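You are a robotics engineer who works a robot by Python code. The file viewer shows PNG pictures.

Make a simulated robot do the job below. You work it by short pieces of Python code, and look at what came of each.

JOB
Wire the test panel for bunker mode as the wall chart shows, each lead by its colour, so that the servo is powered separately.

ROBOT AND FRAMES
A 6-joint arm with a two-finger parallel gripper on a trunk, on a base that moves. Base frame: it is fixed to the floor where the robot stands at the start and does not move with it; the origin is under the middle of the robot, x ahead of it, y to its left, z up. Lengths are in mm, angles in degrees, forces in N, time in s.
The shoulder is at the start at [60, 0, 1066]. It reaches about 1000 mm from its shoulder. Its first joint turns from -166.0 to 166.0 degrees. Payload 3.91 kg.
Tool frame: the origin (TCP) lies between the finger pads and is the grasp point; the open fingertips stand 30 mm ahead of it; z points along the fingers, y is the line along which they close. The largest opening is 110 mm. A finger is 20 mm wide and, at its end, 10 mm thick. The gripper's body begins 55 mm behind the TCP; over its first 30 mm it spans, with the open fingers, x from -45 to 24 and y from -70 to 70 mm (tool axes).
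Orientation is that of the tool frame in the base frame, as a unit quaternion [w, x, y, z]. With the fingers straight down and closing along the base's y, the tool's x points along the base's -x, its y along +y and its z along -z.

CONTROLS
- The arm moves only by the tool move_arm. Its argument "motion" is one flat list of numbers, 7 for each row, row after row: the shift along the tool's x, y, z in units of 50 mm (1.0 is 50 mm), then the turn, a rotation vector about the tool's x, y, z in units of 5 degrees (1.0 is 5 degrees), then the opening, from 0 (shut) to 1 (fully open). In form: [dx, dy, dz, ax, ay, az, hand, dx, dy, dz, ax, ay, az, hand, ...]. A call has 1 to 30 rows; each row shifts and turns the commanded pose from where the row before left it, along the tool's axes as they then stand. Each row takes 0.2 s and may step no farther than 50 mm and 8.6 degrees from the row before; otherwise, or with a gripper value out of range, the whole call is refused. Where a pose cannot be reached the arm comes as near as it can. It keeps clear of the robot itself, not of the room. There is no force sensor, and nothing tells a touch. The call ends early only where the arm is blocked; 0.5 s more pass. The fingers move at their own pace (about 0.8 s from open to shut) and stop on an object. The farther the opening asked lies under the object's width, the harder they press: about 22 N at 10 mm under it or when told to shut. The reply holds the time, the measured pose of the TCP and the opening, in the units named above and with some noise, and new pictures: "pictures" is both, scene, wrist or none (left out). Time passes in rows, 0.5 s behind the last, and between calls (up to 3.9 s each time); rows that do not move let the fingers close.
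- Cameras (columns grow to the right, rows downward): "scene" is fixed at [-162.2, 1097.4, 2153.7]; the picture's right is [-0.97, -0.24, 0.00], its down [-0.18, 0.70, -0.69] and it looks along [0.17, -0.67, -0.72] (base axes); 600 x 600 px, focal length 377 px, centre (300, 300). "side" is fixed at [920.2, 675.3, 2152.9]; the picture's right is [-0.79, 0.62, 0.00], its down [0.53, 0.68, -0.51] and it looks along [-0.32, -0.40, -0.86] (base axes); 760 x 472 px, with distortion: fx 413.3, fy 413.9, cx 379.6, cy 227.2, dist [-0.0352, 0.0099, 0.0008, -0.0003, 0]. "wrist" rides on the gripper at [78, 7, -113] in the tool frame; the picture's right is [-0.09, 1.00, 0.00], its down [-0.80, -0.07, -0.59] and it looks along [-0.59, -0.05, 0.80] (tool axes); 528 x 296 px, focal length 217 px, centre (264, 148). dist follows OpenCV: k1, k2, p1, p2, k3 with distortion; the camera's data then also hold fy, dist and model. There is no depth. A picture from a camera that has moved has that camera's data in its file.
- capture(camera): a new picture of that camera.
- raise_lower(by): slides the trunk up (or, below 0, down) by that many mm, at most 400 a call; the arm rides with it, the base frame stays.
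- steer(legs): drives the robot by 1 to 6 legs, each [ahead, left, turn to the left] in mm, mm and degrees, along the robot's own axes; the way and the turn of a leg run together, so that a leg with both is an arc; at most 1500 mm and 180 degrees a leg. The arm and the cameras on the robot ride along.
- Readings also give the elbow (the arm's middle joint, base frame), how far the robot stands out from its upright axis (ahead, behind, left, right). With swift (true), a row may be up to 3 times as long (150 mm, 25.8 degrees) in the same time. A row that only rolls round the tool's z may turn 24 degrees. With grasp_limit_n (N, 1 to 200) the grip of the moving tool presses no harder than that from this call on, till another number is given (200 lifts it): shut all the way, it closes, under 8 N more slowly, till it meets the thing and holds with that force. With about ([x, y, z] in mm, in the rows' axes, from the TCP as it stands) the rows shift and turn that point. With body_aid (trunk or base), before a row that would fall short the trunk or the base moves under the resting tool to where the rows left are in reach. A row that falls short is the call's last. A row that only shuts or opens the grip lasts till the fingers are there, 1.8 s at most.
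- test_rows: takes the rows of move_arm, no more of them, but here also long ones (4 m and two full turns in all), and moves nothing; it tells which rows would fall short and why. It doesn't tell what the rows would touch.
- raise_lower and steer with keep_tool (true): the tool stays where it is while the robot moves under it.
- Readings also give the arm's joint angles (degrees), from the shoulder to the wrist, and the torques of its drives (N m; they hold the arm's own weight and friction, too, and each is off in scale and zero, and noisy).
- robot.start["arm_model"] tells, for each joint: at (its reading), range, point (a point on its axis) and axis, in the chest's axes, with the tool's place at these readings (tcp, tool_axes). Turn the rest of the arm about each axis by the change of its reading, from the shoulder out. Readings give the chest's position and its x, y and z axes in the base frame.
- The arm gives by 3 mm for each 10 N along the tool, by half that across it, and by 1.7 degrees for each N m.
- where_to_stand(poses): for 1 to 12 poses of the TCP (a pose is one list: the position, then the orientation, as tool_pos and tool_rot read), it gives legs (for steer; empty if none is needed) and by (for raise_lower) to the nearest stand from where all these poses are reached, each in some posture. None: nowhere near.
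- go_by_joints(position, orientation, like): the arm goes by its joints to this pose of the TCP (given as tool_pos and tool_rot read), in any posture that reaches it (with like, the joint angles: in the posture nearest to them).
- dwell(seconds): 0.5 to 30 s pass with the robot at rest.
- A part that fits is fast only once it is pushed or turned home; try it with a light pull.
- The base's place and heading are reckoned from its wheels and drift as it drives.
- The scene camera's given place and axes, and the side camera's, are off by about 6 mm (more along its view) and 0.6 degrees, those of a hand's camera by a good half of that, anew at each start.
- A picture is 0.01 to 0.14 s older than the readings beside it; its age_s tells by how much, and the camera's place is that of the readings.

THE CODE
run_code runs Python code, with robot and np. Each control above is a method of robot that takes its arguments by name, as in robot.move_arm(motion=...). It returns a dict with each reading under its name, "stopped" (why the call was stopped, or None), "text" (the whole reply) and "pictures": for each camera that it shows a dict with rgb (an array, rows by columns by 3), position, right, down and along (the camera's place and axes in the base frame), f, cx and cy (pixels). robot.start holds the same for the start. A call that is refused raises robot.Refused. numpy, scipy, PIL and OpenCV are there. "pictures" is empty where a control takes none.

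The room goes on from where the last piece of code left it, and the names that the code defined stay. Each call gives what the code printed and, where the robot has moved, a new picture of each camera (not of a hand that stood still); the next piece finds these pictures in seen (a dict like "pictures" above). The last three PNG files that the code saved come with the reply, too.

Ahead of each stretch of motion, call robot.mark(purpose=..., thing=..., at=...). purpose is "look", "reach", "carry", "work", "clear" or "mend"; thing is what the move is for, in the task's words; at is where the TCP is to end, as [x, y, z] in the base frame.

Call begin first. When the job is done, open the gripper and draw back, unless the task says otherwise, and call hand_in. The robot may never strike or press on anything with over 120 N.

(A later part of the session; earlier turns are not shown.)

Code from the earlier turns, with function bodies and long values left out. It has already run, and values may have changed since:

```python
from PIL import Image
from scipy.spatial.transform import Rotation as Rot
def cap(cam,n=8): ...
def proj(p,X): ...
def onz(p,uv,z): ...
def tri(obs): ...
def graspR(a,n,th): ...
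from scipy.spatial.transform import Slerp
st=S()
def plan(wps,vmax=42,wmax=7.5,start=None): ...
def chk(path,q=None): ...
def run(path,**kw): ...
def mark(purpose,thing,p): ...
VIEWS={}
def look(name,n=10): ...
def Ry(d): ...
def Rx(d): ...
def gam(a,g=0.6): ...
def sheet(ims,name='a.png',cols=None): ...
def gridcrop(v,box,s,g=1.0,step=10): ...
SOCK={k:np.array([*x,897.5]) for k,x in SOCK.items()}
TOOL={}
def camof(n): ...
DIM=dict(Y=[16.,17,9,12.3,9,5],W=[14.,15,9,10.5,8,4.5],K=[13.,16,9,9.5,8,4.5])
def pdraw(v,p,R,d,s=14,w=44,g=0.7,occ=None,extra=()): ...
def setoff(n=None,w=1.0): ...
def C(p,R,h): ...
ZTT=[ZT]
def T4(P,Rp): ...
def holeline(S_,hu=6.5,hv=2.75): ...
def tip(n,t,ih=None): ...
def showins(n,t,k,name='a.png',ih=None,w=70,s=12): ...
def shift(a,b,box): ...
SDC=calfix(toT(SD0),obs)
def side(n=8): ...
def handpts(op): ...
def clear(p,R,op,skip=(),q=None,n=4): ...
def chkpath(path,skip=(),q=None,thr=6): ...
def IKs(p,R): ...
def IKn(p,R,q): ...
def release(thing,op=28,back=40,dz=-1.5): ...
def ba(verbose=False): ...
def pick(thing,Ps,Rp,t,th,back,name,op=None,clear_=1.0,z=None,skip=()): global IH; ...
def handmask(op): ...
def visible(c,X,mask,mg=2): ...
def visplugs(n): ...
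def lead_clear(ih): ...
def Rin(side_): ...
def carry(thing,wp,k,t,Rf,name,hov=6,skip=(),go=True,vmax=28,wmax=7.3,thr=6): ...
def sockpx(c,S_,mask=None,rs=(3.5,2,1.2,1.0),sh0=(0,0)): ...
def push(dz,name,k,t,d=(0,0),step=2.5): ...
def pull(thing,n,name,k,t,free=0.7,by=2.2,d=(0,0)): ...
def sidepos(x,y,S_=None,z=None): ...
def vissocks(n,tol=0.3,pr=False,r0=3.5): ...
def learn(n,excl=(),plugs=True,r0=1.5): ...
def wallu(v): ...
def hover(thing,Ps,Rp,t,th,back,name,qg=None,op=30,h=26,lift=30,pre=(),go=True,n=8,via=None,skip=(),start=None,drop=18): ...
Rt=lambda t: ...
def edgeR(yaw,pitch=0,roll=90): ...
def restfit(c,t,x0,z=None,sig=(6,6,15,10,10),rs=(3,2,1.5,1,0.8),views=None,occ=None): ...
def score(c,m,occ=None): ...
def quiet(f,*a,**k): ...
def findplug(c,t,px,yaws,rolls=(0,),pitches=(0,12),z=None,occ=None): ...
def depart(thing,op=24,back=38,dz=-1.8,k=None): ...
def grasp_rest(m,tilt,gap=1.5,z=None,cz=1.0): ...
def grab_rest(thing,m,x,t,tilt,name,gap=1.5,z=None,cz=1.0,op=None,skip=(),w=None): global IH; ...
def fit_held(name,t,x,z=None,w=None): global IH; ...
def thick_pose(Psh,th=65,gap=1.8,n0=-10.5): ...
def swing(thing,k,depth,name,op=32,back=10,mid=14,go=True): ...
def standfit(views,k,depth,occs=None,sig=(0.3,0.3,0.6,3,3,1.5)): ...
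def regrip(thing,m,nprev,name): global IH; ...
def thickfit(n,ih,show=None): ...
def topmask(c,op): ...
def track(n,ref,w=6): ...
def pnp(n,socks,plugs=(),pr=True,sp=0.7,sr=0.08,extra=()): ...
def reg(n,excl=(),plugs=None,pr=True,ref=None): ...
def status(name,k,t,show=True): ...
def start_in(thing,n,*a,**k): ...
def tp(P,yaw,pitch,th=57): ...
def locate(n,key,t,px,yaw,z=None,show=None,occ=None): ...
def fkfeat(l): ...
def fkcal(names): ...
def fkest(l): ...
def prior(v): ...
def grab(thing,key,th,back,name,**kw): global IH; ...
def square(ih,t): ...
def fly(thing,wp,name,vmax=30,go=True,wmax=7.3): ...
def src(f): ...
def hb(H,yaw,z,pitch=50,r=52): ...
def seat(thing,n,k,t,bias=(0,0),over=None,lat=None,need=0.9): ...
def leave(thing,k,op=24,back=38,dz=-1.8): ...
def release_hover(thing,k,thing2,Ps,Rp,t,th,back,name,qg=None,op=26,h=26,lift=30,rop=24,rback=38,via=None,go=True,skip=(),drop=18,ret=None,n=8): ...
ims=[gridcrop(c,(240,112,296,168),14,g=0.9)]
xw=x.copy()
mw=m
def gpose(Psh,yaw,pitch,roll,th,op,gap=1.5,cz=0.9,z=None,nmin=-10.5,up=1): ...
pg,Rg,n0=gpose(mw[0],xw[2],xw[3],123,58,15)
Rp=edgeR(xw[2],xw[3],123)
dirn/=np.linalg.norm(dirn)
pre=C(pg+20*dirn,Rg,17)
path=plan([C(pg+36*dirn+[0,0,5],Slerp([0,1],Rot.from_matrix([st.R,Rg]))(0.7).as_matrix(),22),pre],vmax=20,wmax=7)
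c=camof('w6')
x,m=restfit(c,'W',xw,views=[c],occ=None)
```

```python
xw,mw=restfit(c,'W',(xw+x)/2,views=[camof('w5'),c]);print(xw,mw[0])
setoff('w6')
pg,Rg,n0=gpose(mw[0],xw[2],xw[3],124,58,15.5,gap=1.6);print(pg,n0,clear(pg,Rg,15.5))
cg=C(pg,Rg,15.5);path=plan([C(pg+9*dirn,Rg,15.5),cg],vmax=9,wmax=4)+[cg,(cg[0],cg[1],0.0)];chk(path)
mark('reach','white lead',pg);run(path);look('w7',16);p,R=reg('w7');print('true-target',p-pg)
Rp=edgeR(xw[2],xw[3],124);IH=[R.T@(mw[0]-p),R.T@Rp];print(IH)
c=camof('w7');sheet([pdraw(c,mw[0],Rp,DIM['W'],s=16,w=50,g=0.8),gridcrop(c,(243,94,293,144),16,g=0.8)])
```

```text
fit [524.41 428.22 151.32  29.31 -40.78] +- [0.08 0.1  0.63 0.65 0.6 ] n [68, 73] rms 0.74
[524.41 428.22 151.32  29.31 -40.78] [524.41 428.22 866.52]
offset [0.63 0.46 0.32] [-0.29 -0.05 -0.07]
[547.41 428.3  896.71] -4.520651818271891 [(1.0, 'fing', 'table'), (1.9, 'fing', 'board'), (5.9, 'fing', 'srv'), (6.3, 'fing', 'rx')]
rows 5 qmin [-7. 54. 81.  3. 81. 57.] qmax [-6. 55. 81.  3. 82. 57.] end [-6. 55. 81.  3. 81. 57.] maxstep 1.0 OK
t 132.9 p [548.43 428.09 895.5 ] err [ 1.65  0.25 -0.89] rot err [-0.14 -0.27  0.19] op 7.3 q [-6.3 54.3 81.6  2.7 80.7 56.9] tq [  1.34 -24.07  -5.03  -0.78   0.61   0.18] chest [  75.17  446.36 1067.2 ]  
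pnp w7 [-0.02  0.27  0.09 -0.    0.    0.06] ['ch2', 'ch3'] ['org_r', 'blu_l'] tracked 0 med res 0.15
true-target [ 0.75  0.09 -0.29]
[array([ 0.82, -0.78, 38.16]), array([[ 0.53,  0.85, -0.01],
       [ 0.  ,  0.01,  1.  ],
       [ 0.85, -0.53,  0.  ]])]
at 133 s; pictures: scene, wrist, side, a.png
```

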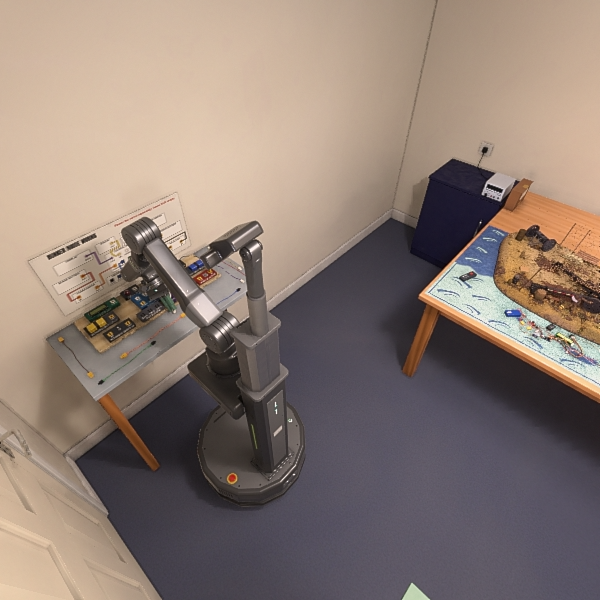

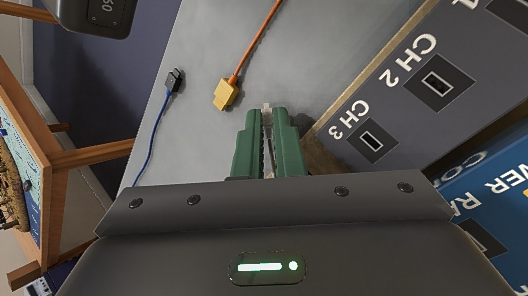

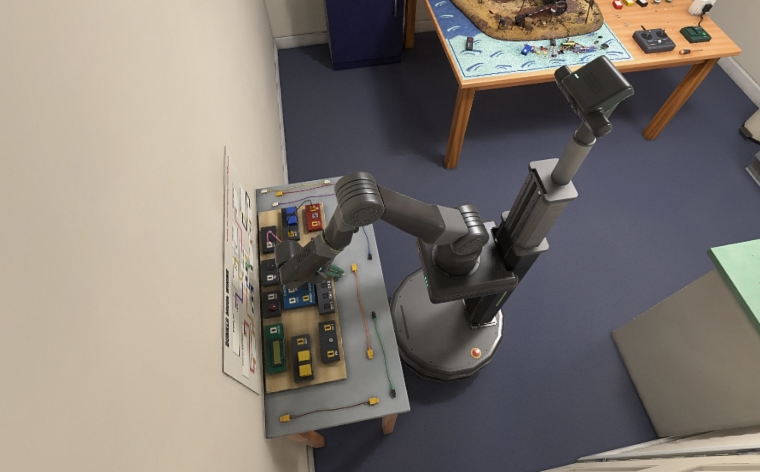

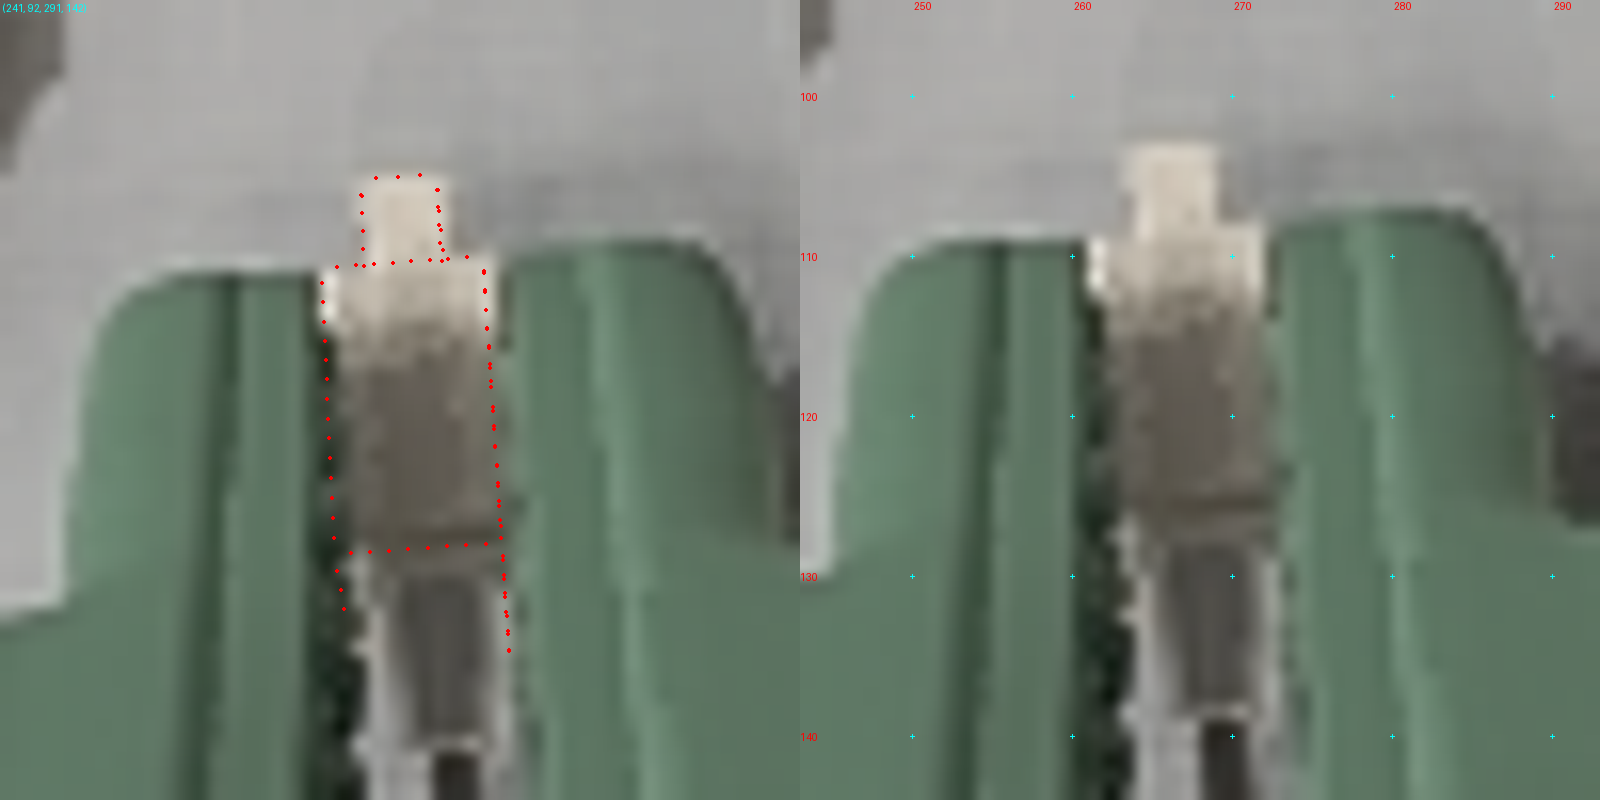

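```python
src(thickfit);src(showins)
Rl=IH[1];a_=Rl[:,0]*[1,0,1];a_/=np.linalg.norm(a_);n_=np.array([0,1.,0]);IH=[IH[0]*[1,0,1]+[0,-0.3,0],np.stack([a_,np.cross(n_,a_),n_],1)]
ims=[];r_=thickfit('w7',IH,show=ims);print(r_);sheet(ims);print(lead_clear(IH))
p_,R_=T4(SOCK['spk'],Rin(1));print(p_,R_,IKs(p_,R_),clear(p_,R_,8,n=6))
```

```text
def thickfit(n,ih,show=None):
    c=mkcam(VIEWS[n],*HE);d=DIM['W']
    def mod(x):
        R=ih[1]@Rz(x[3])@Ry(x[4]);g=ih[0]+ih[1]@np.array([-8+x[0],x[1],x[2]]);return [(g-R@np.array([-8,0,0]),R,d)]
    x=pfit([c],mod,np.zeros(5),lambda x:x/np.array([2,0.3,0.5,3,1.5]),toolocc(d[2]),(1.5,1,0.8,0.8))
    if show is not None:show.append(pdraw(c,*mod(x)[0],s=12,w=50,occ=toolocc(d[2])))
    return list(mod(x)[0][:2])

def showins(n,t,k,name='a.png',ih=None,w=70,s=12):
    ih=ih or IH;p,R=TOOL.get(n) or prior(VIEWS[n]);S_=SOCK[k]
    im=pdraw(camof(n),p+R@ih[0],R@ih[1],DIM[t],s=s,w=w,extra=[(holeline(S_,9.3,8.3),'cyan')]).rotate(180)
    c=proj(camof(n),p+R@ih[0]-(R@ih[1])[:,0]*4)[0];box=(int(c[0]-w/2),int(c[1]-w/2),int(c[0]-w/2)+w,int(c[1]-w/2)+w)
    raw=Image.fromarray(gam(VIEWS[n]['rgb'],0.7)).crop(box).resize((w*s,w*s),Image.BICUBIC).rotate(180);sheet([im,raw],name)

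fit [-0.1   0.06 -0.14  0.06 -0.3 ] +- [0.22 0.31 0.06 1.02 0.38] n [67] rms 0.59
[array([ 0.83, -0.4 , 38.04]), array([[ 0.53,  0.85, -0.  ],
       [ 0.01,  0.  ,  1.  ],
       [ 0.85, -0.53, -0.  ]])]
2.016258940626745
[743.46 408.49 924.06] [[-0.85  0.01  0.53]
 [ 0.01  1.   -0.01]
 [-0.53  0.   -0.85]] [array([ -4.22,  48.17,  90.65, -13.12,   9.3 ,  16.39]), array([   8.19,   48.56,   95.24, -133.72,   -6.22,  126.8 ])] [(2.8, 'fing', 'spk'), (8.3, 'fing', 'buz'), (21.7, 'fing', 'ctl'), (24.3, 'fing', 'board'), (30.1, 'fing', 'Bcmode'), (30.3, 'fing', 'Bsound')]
at 133 s; pictures: a.png
```

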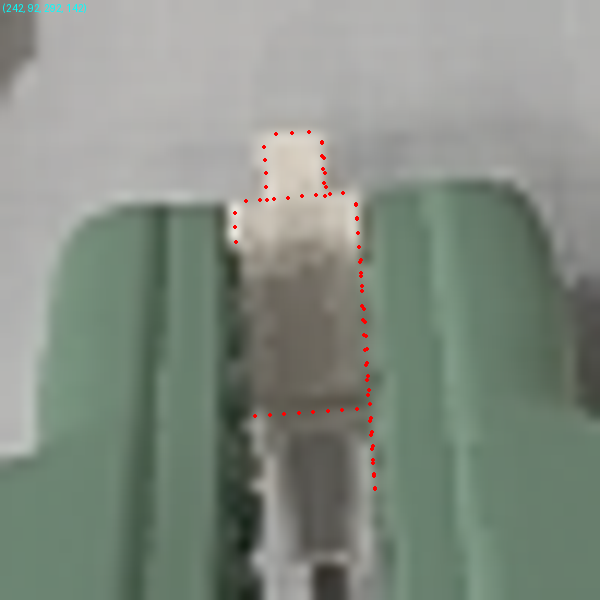

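```python
IH=[r_[0],IH[1]];p,R=TOOL['w7'];P0=p+R@IH[0];Rp0=R@IH[1]
def mixR(Ra,Rb,t):return Slerp([0,1],Rot.from_matrix([Ra,Rb]))(t).as_matrix()
st.dp=np.array([1.2,0.6,-0.3]);st.dr=np.radians([-0.2,-0.15,0.1])
Rf=Rin(1)
wp=[(P0+[1,2,12],Rp0),([548,438,920],mixR(Rp0,Rf,0.25)),([615,452,965],mixR(Rp0,Rf,0.6)),([695,452,978],mixR(Rp0,Rf,0.85)),([750,422,950],mixR(Rp0,Rf,0.97))]
path=carry('white lead',wp,'spk','W',Rf,'w8',hov=7,vmax=28,go=False);print(len(path));print(np.round(chk(path)))
```

```text
rows 17 qmin [-14.  33.  82. -16.  12.  12.] qmax [-4. 53. 94.  3. 81. 57.] end [ -4.  47.  90. -10.  12.  13.] maxstep 7.0 OK
every row is in reach
17
rows 17 qmin [-14.  33.  82. -16.  12.  12.] qmax [-4. 53. 94.  3. 81. 57.] end [ -4.  47.  90. -10.  12.  13.] maxstep 7.0 OK
[[ -7.  53.  82.   3.  81.  57.]
 [ -8.  48.  85.   0.  77.  54.]
 [-10.  45.  87.  -2.  73.  52.]
 [-11.  41.  89.  -4.  68.  50.]
 [-12.  38.  91.  -6.  64.  48.]
 [-13.  36.  92.  -8.  59.  46.]
 [-14.  34.  93. -10.  54.  44.]
 [-14.  33.  94. -12.  48.  41.]
 [-13.  33.  94. -14.  42.  38.]
 [-12.  34.  94. -15.  35.  34.]
 [-11.  35.  93. -16.  30.  30.]
 [ -8.  38.  91. -14.  24.  24.]
 [ -6.  41.  90. -11.  19.  17.]
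 [ -5.  44.  90. -10.  15.  14.]
 [ -4.  46.  90.  -9.  13.  12.]
 [ -4.  46.  90.  -9.  12.  13.]
 [ -4.  47.  90. -10.  12.  13.]]
at 133 s; pictures: scene, wrist, side
```

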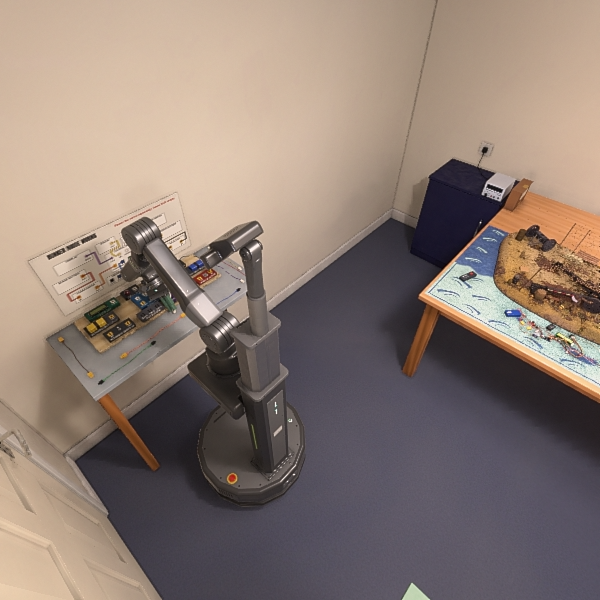

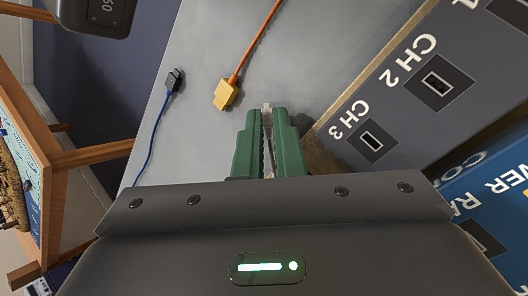

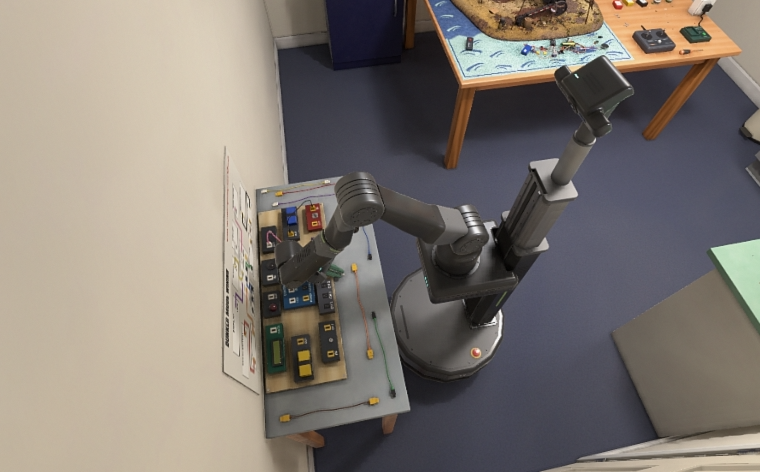

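```python
path=carry('white lead',wp,'spk','W',Rf,'w8',hov=7,vmax=28)
```

```text
rows 17 qmin [-14.  33.  82. -16.  12.  12.] qmax [-4. 53. 94.  3. 81. 57.] end [ -4.  47.  90. -10.  12.  13.] maxstep 7.0 OK
every row is in reach
t 136.7 p [744.49 409.13 938.9 ] err [2.17 1.14 1.94] rot err [-0.25  0.03 -0.01] op 7.2 q [ -4.4  46.3  90.3 -11.7  11.6  15.1] tq [  1.42 -23.71  -5.72  -0.84  -0.65   0.22] chest [  75.13  446.22 1067.2 ]  
pnp w8 [-0.34 -0.49 -0.35  0.01 -0.01 -0.06] ['disp', 'sens', 'spk', 'ir'] [] tracked 0 med res 0.54
tip [-1.25  0.02  7.12]
w8 cam [ 1.22  1.05 -0.05 -0.   -0.02  0.08] read [ 2.1   0.43  2.07 -0.    0.01  0.08] 
    fk [ 0.37  0.51  2.44 -0.05 -0.11  0.08] cmd [-0.07 -0.71  0.12  0.24 -0.02  0.09]
at 137 s; pictures: scene, wrist, side, a.png
```

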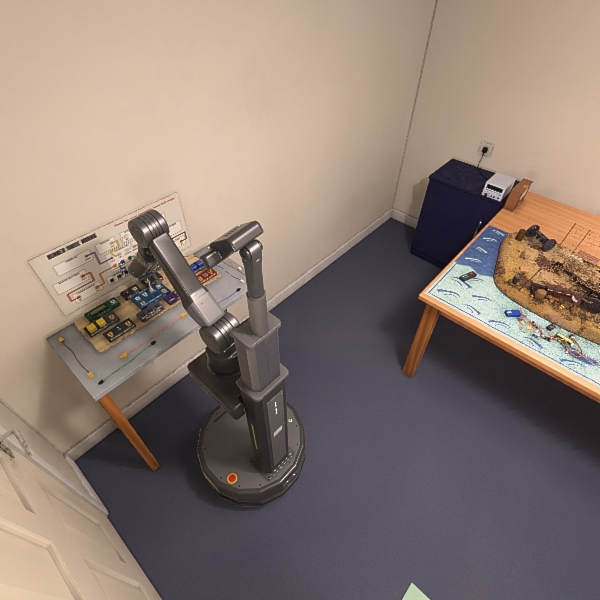

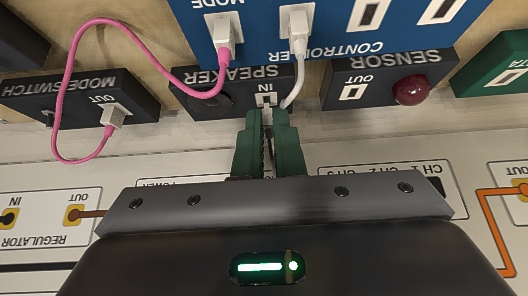

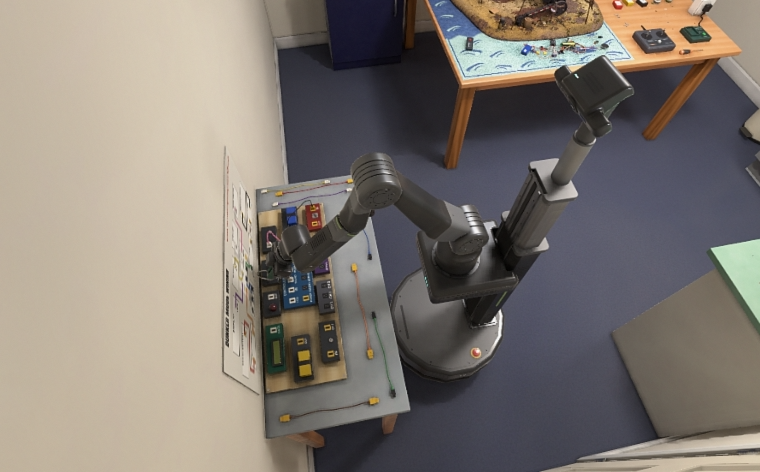

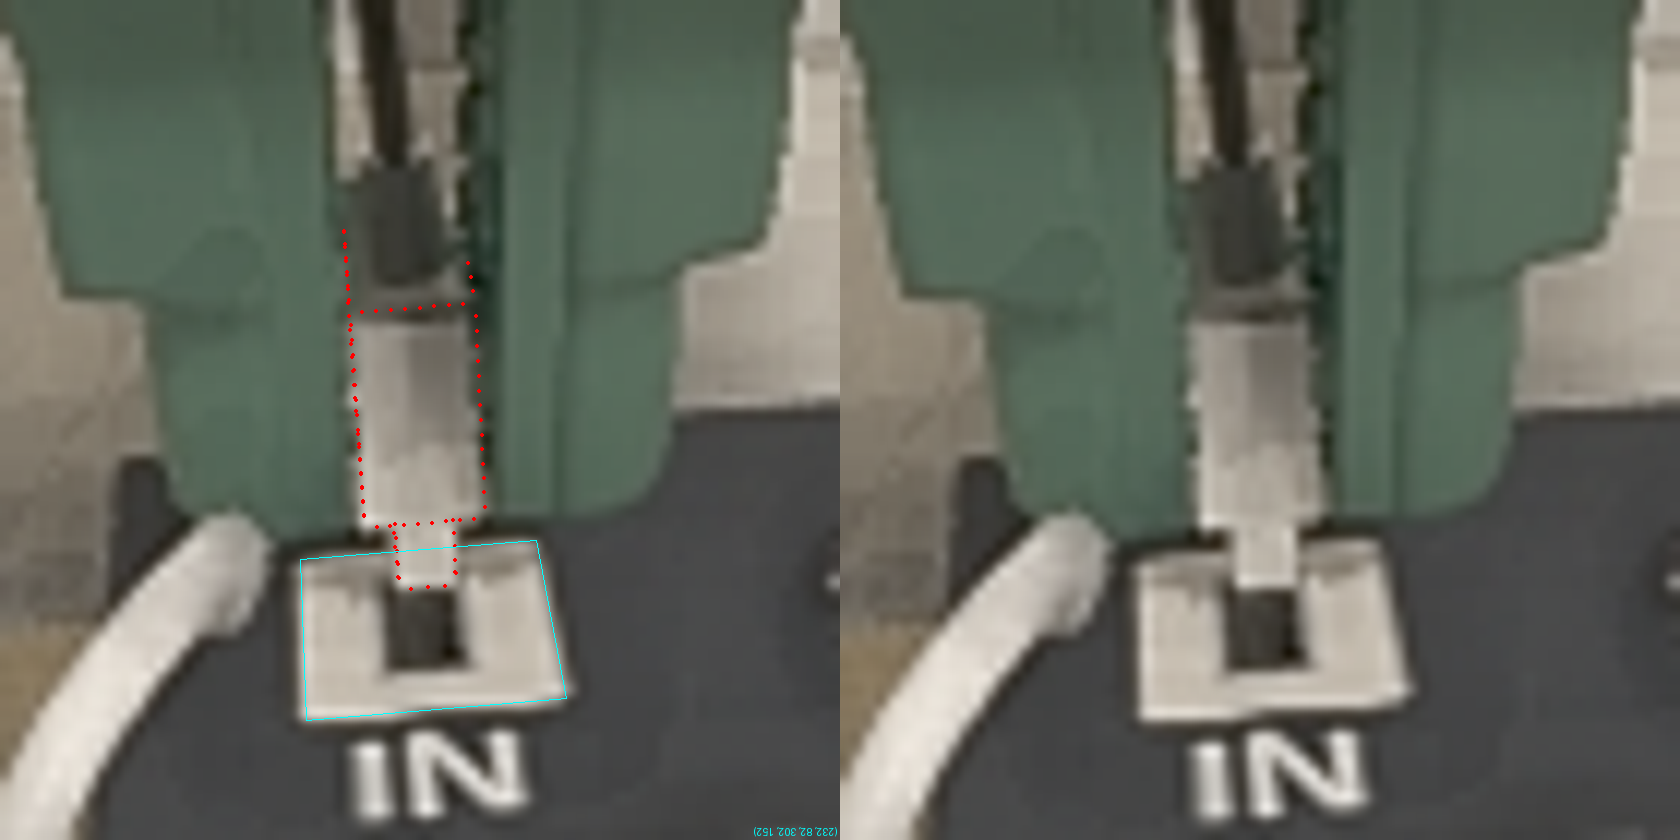

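```python
S2=side(24);sc_=cap('scene',24)
sheet([gridcrop(S2,(240,230,320,310),10,g=0.7),gridcrop(camof('w8'),(255,30,335,135),8,g=0.7)])
print(SOCK['spk'],[ (k,np.round(x[1]-proj(camof('w8'),SOCK[k])[0],2)) for k,x in vissocks('w8',r0=1.0).items()])
sheet([gridcrop(sc_,(120,255,190,325),12,g=0.7)],'b.png')
```

```text
[763.09 407.91 891.32] [('disp', array([ 0.17, -0.21])), ('sens', array([-0.14, -0.05])), ('spk', array([0.18, 0.  ])), ('ir', array([-0.08,  0.21]))]
at 137 s; pictures: a.png, b.png
```

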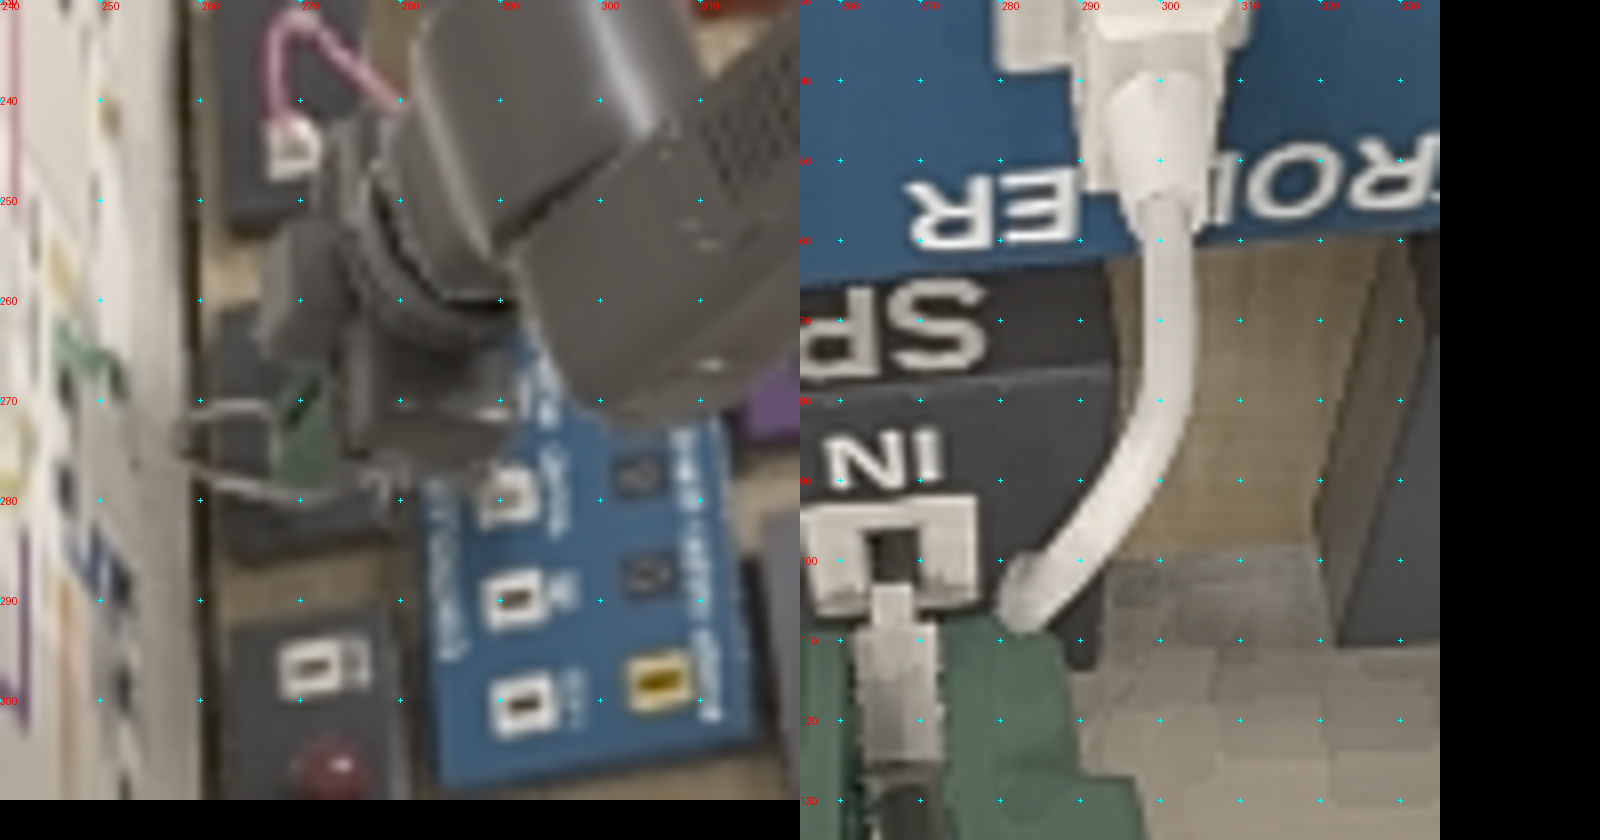

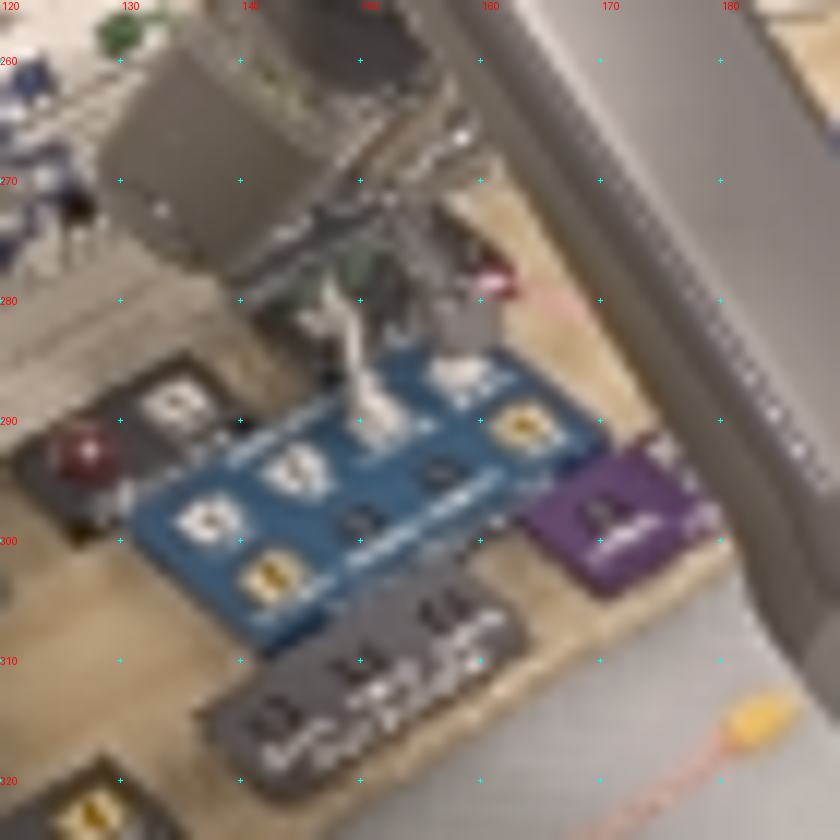

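```python
c=camof('w8')
for wp_ in[(282,106),(282,101),(283,103)]:
    for sp in[(278,277.5),(272,279.7),(268,279.3),(263,278)]:
        X,e=tri([(c,wp_),(SDC,sp)]);print(wp_,sp,X.round(1),round(e[0],1))
p,R=TOOL['w8'];print([ (p+R@[sx,sy,30]).round(1) for sx in(10,-10) for sy in(3.6,13.6)],proj(SDC,np.array([p+R@[sx,sy,30] for sx in(10,-10) for sy in(3.6,13.6)])))
```

```text
(282, 106) (278, 277.5) [734.6 421.3 914.5] 2.8
(282, 106) (272, 279.7) [756.3 420.8 901.7] 1.3
(282, 106) (268, 279.3) [768.8 418.2 896.3] 2.3
(282, 106) (263, 278) [783.6 413.9 890.9] 8.1
(282, 101) (278, 277.5) [734.8 420.8 911.2] 1.8
(282, 101) (272, 279.7) [756.6 420.2 897.9] 0.2
(282, 101) (268, 279.3) [769.1 417.5 892.2] 3.6
(282, 101) (263, 278) [783.7 413.2 886.7] 9.5
(283, 103) (278, 277.5) [734.5 421.4 912.9] 1.9
(283, 103) (272, 279.7) [756.3 421.  899.8] 0.4
(283, 103) (268, 279.3) [768.7 418.3 894.3] 3.4
(283, 103) (263, 278) [783.4 414.  888.9] 9.3
[array([749.9, 412.1, 906.1]), array([750.1, 422.1, 906.1]), array([766.8, 411.9, 916.7]), array([767. , 421.9, 916.7])] [[273.29 276.07]
 [273.43 278.83]
 [267.38 275.56]
 [267.49 278.35]]
at 137 s; pictures: none, as the robot has not moved
```

```python
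seat('white lead','w8','spk','W')
```

```text
t 138.5 p [745.94 408.53 928.  ] err [2.36 0.57 1.96] rot err [-0.25  0.03 -0.01] op 7.2 q [ -4.3  47.6  90.3 -13.5  10.3  16.9] tq [  0.1  -23.77  -6.04  -0.69  -0.6    0.19] chest [  75.09  446.09 1067.2 ]  
pnp w8a [-0.6   0.09 -0.81  0.   -0.02 -0.02] ['disp', 'sens', 'ir'] [] tracked 24 med res 0.17
tip [ 0.94  0.01 -3.33] lag [0.99 0.76 0.34]
t 139.6 p [745.51 407.63 923.7 ] err [ 1.43 -0.33  5.58] rot err [-0.27 -0.46  0.07] op 7.2 q [ -4.3  48.2  91.  -16.    8.5  19.2] tq [ -0.43 -16.27  -1.45  -0.12   0.77   0.15] chest [  73.52  446.5  1067.  ]  
pnp w8b [-0.67 -0.19 -0.02 -0.03  0.02 -0.15] ['disp', 'sens', 'ir'] [] tracked 22 med res 0.07
tip [ 1.17  0.03 -6.61] lag [0.35 0.82 4.79]
plug in hand (array([0., 0.]), 0.96)
t 140.3 p [745.96 407.64 926.6 ] err [ 2.38 -0.32  1.57] rot err [-0.35  0.01 -0.04] op 7.2 q [ -4.3  47.7  90.7 -14.3   9.9  17.7] tq [ -0.32 -23.74  -5.42  -0.73  -0.56   0.27] chest [  74.59  446.61 1065.6 ]  
pnp w8c [ 0.19  0.25 -0.33  0.   -0.03 -0.02] ['disp', 'sens', 'ir'] [] tracked 22 med res 0.07
tip [ 0.32  0.01 -4.75] lag [ 0.38  0.8  -0.07]
panel (array([-0.12, -2.12]), 0.96) plug (array([0., 0.]), 0.97)
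LOOSE?
at 140 s; pictures: scene, wrist, side, a.png
```

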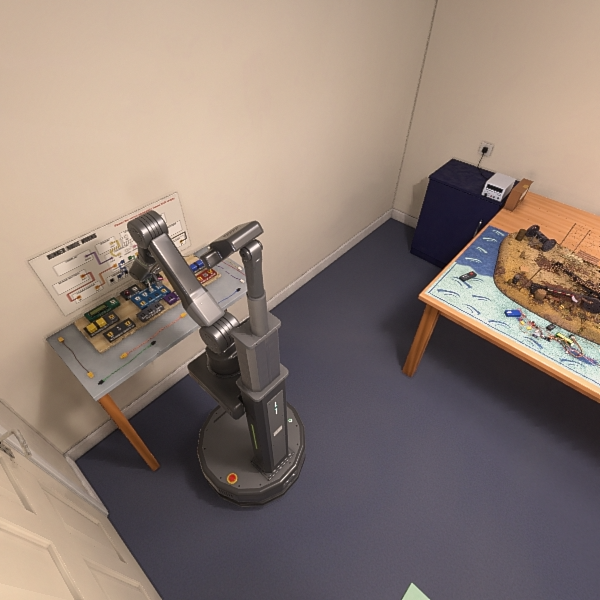

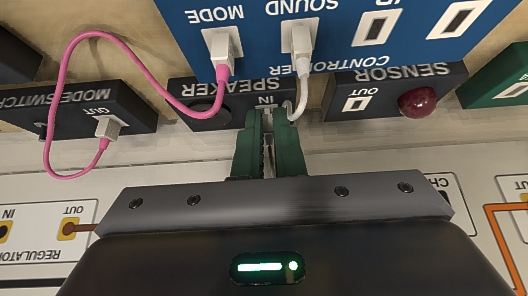

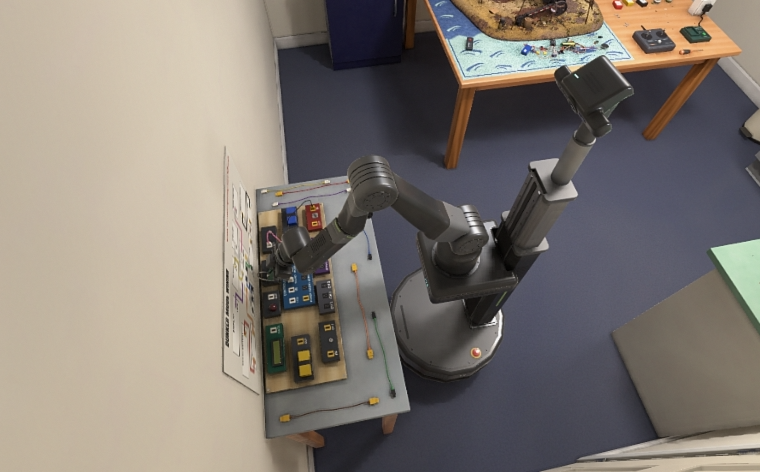

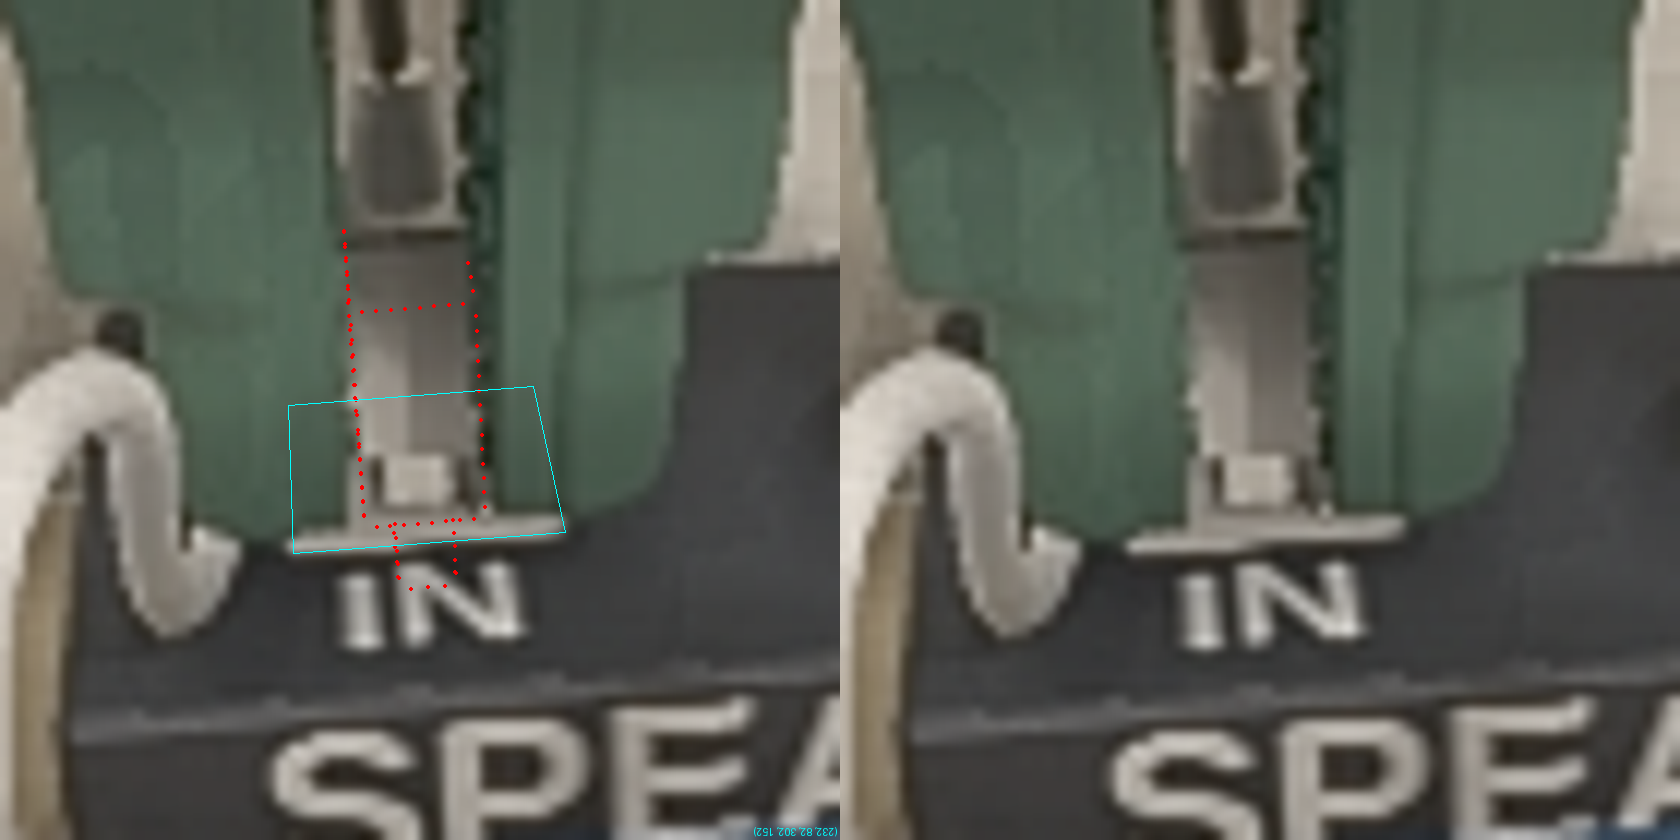

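```python
def zoom(n,box=(243,88,293,148),s=9,g=0.75):return Image.fromarray(gam(VIEWS[n]['rgb'],g)).crop(box).resize(((box[2]-box[0])*s,(box[3]-box[1])*s),Image.BICUBIC).rotate(180)
look('w8d',40);reg('w8d',ref='w8')
sheet([zoom(n) for n in('w8','w8a','w8b','w8d')])
sheet([gridcrop(camof('w8d'),(248,98,288,150),20,g=0.7,step=5)],'b.png')
```

```text
pnp w8d [ 0.18  0.25 -0.33 -0.   -0.03 -0.03] ['disp', 'sens', 'ir'] [] tracked 21 med res 0.05
at 140 s; pictures: a.png, b.png
```

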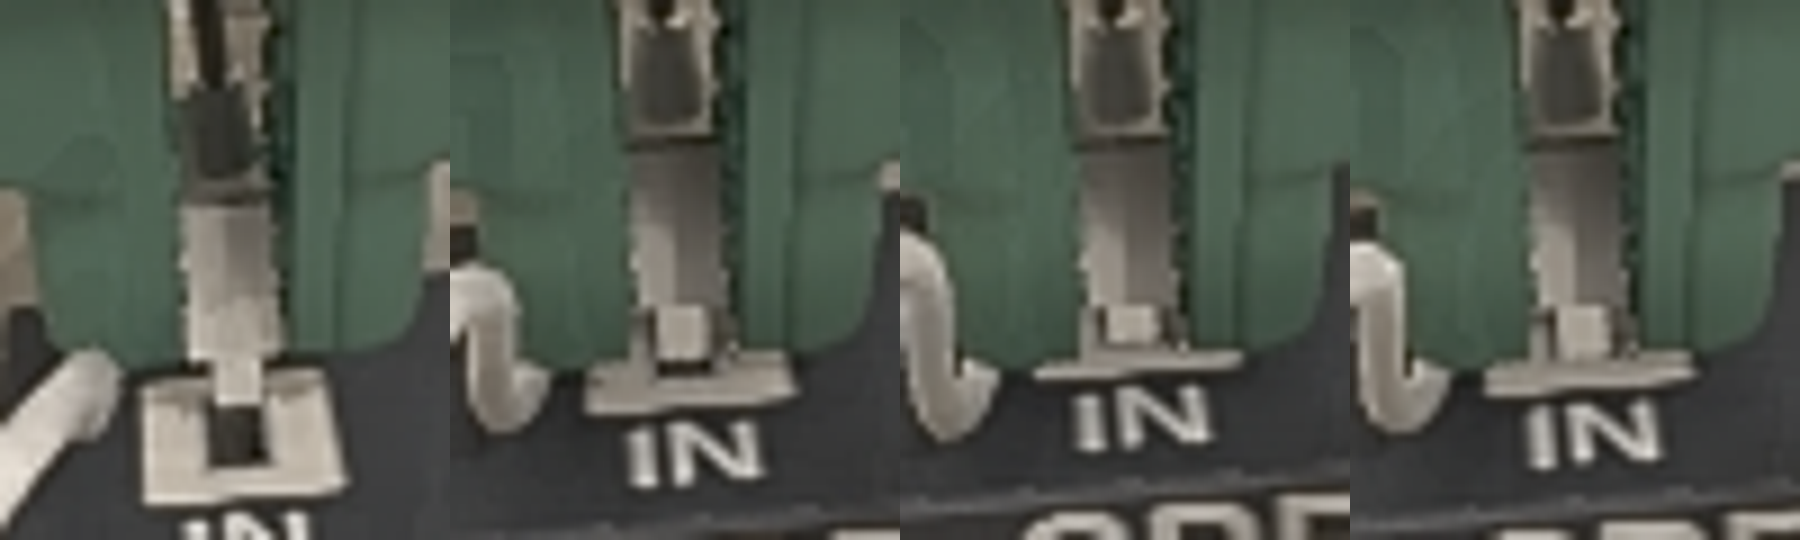

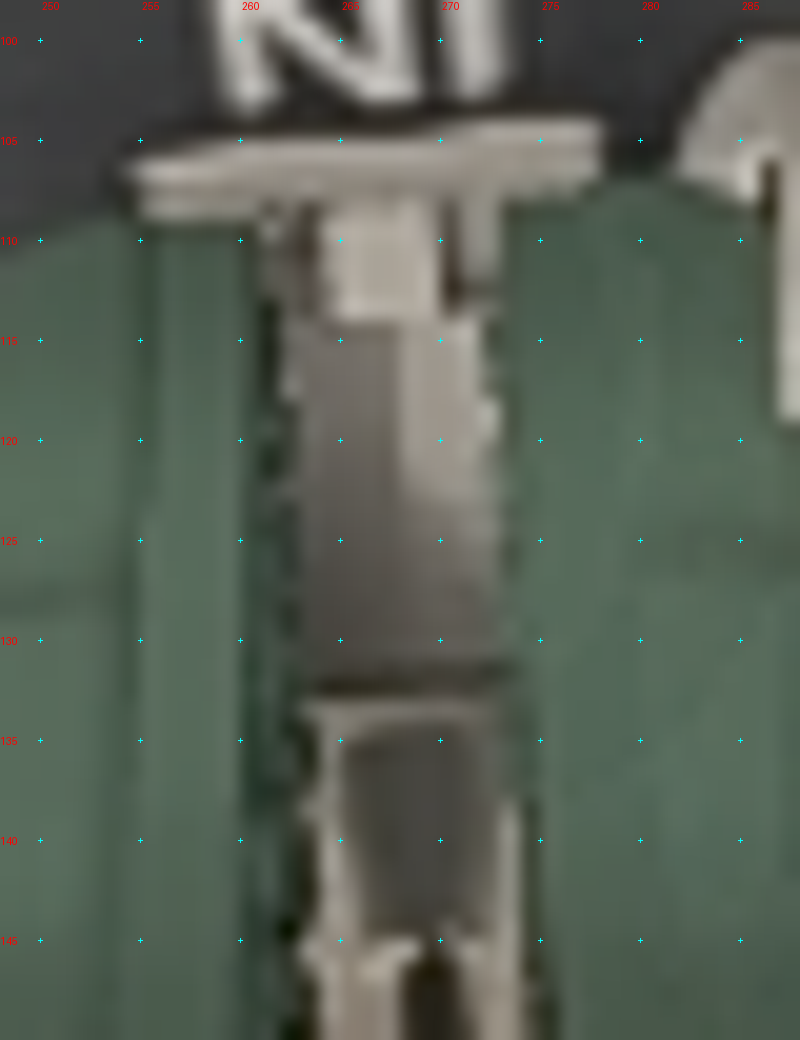

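```python
IH0=[IH[0].copy(),IH[1].copy()]
for s_ in(4.5,5.5):
    ih=[IH0[0]-s_*IH0[1][:,0],IH0[1]];ims=[];r_=thickfit('w8a',ih,show=ims);print(r_[0],IH0[1].T@(r_[0]-IH0[0]))
ih=[r_[0],IH0[1]]
for n in('w8a','w8b','w8c','w8d'):print(n,tip(n,'W',ih)-SOCK['spk'],'corner over module',(TOOL[n][0]+TOOL[n][1]@[10,8,30])[2]-890.5)
c=camof('w8d');print('cable',onz(c,(285,102),892),onz(c,(283,106),892))
out=[]
for n in('w8a','w8b','w8d'):
    p,R=TOOL[n];out.append(pdraw(camof(n),p+R@ih[0],R@ih[1],DIM['W'],s=14,w=44,extra=[(holeline(SOCK['spk'],5.3,2.15),'cyan')]).rotate(180))
sheet(out)
```

```text
fit [-0.12 -0.02  0.13  3.78 -1.  ] +- [0.21 0.3  0.09 0.91 0.57] n [69] rms 0.66
[-1.22 -0.13 33.85] [-4.63  0.5   0.27]
fit [ 0.87 -0.01  0.12  3.72 -1.02] +- [0.21 0.3  0.09 0.91 0.57] n [69] rms 0.66
[-1.22 -0.13 33.83] [-4.65  0.51  0.26]
w8a [0.45 0.29 1.32] corner over module 5.129830491405983
w8b [ 0.63  0.32 -1.96] corner over module 1.730481994704519
w8c [-0.17  0.3  -0.1 ] corner over module 3.707277225113671
w8d [-0.18  0.3  -0.09] corner over module 3.710526702432958
cable [750.91 421.86 892.  ] [755.97 420.38 892.  ]
at 140 s; pictures: a.png
```

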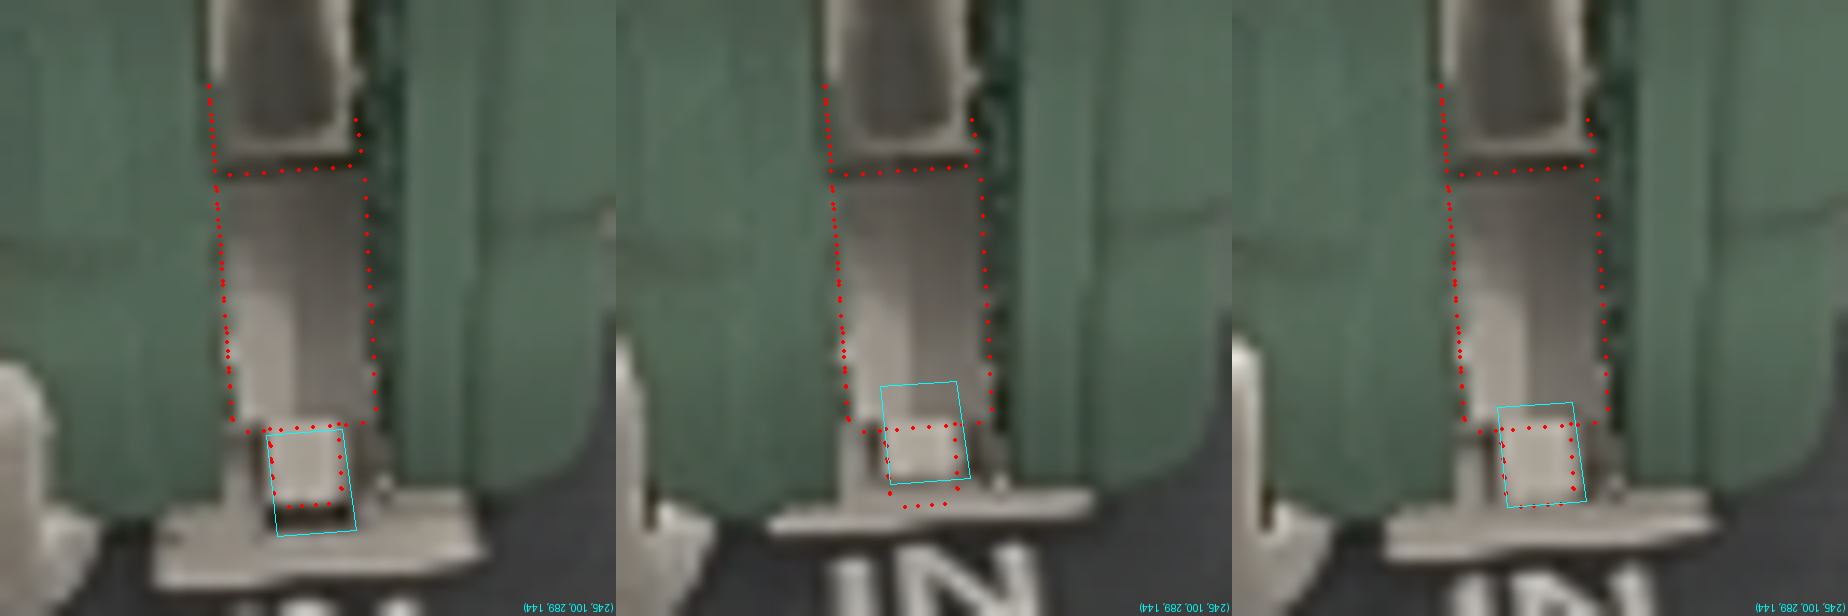

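```python
IH=ih;st.ref='w8'
T_=tip('w8d','W');Rm=Ry(4)@Rx(3);dpo=TOOL['w8d'][0]-st.p;p1=T_+Rm@(TOOL['w8d'][0]-T_)-dpo+[0.3,-0.25,0];R1=Rm@st.R
mark('mend','white lead',p1-[0,0,3.1])
run([(p1*0.6+st.p*0.4-[0,0,0.6],mixR(st.R,R1,0.6),0),(p1-[0,0,2],R1,0),(p1-[0,0,4],R1,0),(p1-[0,0,5.8],R1,0)])
e=status('w9','spk','W');print('plug in hand',shift('w8d','w9',(261,124,276,146)),'corner',(TOOL['w9'][0]+TOOL['w9'][1]@[10,12,30])[2]-890.5)
```

```text
t 141.4 p [747.36 406.91 925.6 ] err [1.09 0.96 5.14] rot err [-0.09 -0.66 -0.03] op 7.2 q [-3.2 48.2 85.   3.3 18.   1.2] tq [  0.11 -19.72  -4.14  -0.25   0.04   0.15] chest [  73.51  446.72 1066.7 ]  
pnp w9 [-0.73 -0.41 -0.05 -0.01 -0.01 -0.03] ['disp', 'sens', 'ir'] [] tracked 22 med res 0.03
tip [ 0.34  0.29 -2.4 ] lag [0.19 0.93 3.23]
plug in hand (array([0.  , 0.12]), 0.73) corner 2.7332051307645315
at 141 s; pictures: scene, wrist, side, a.png
```

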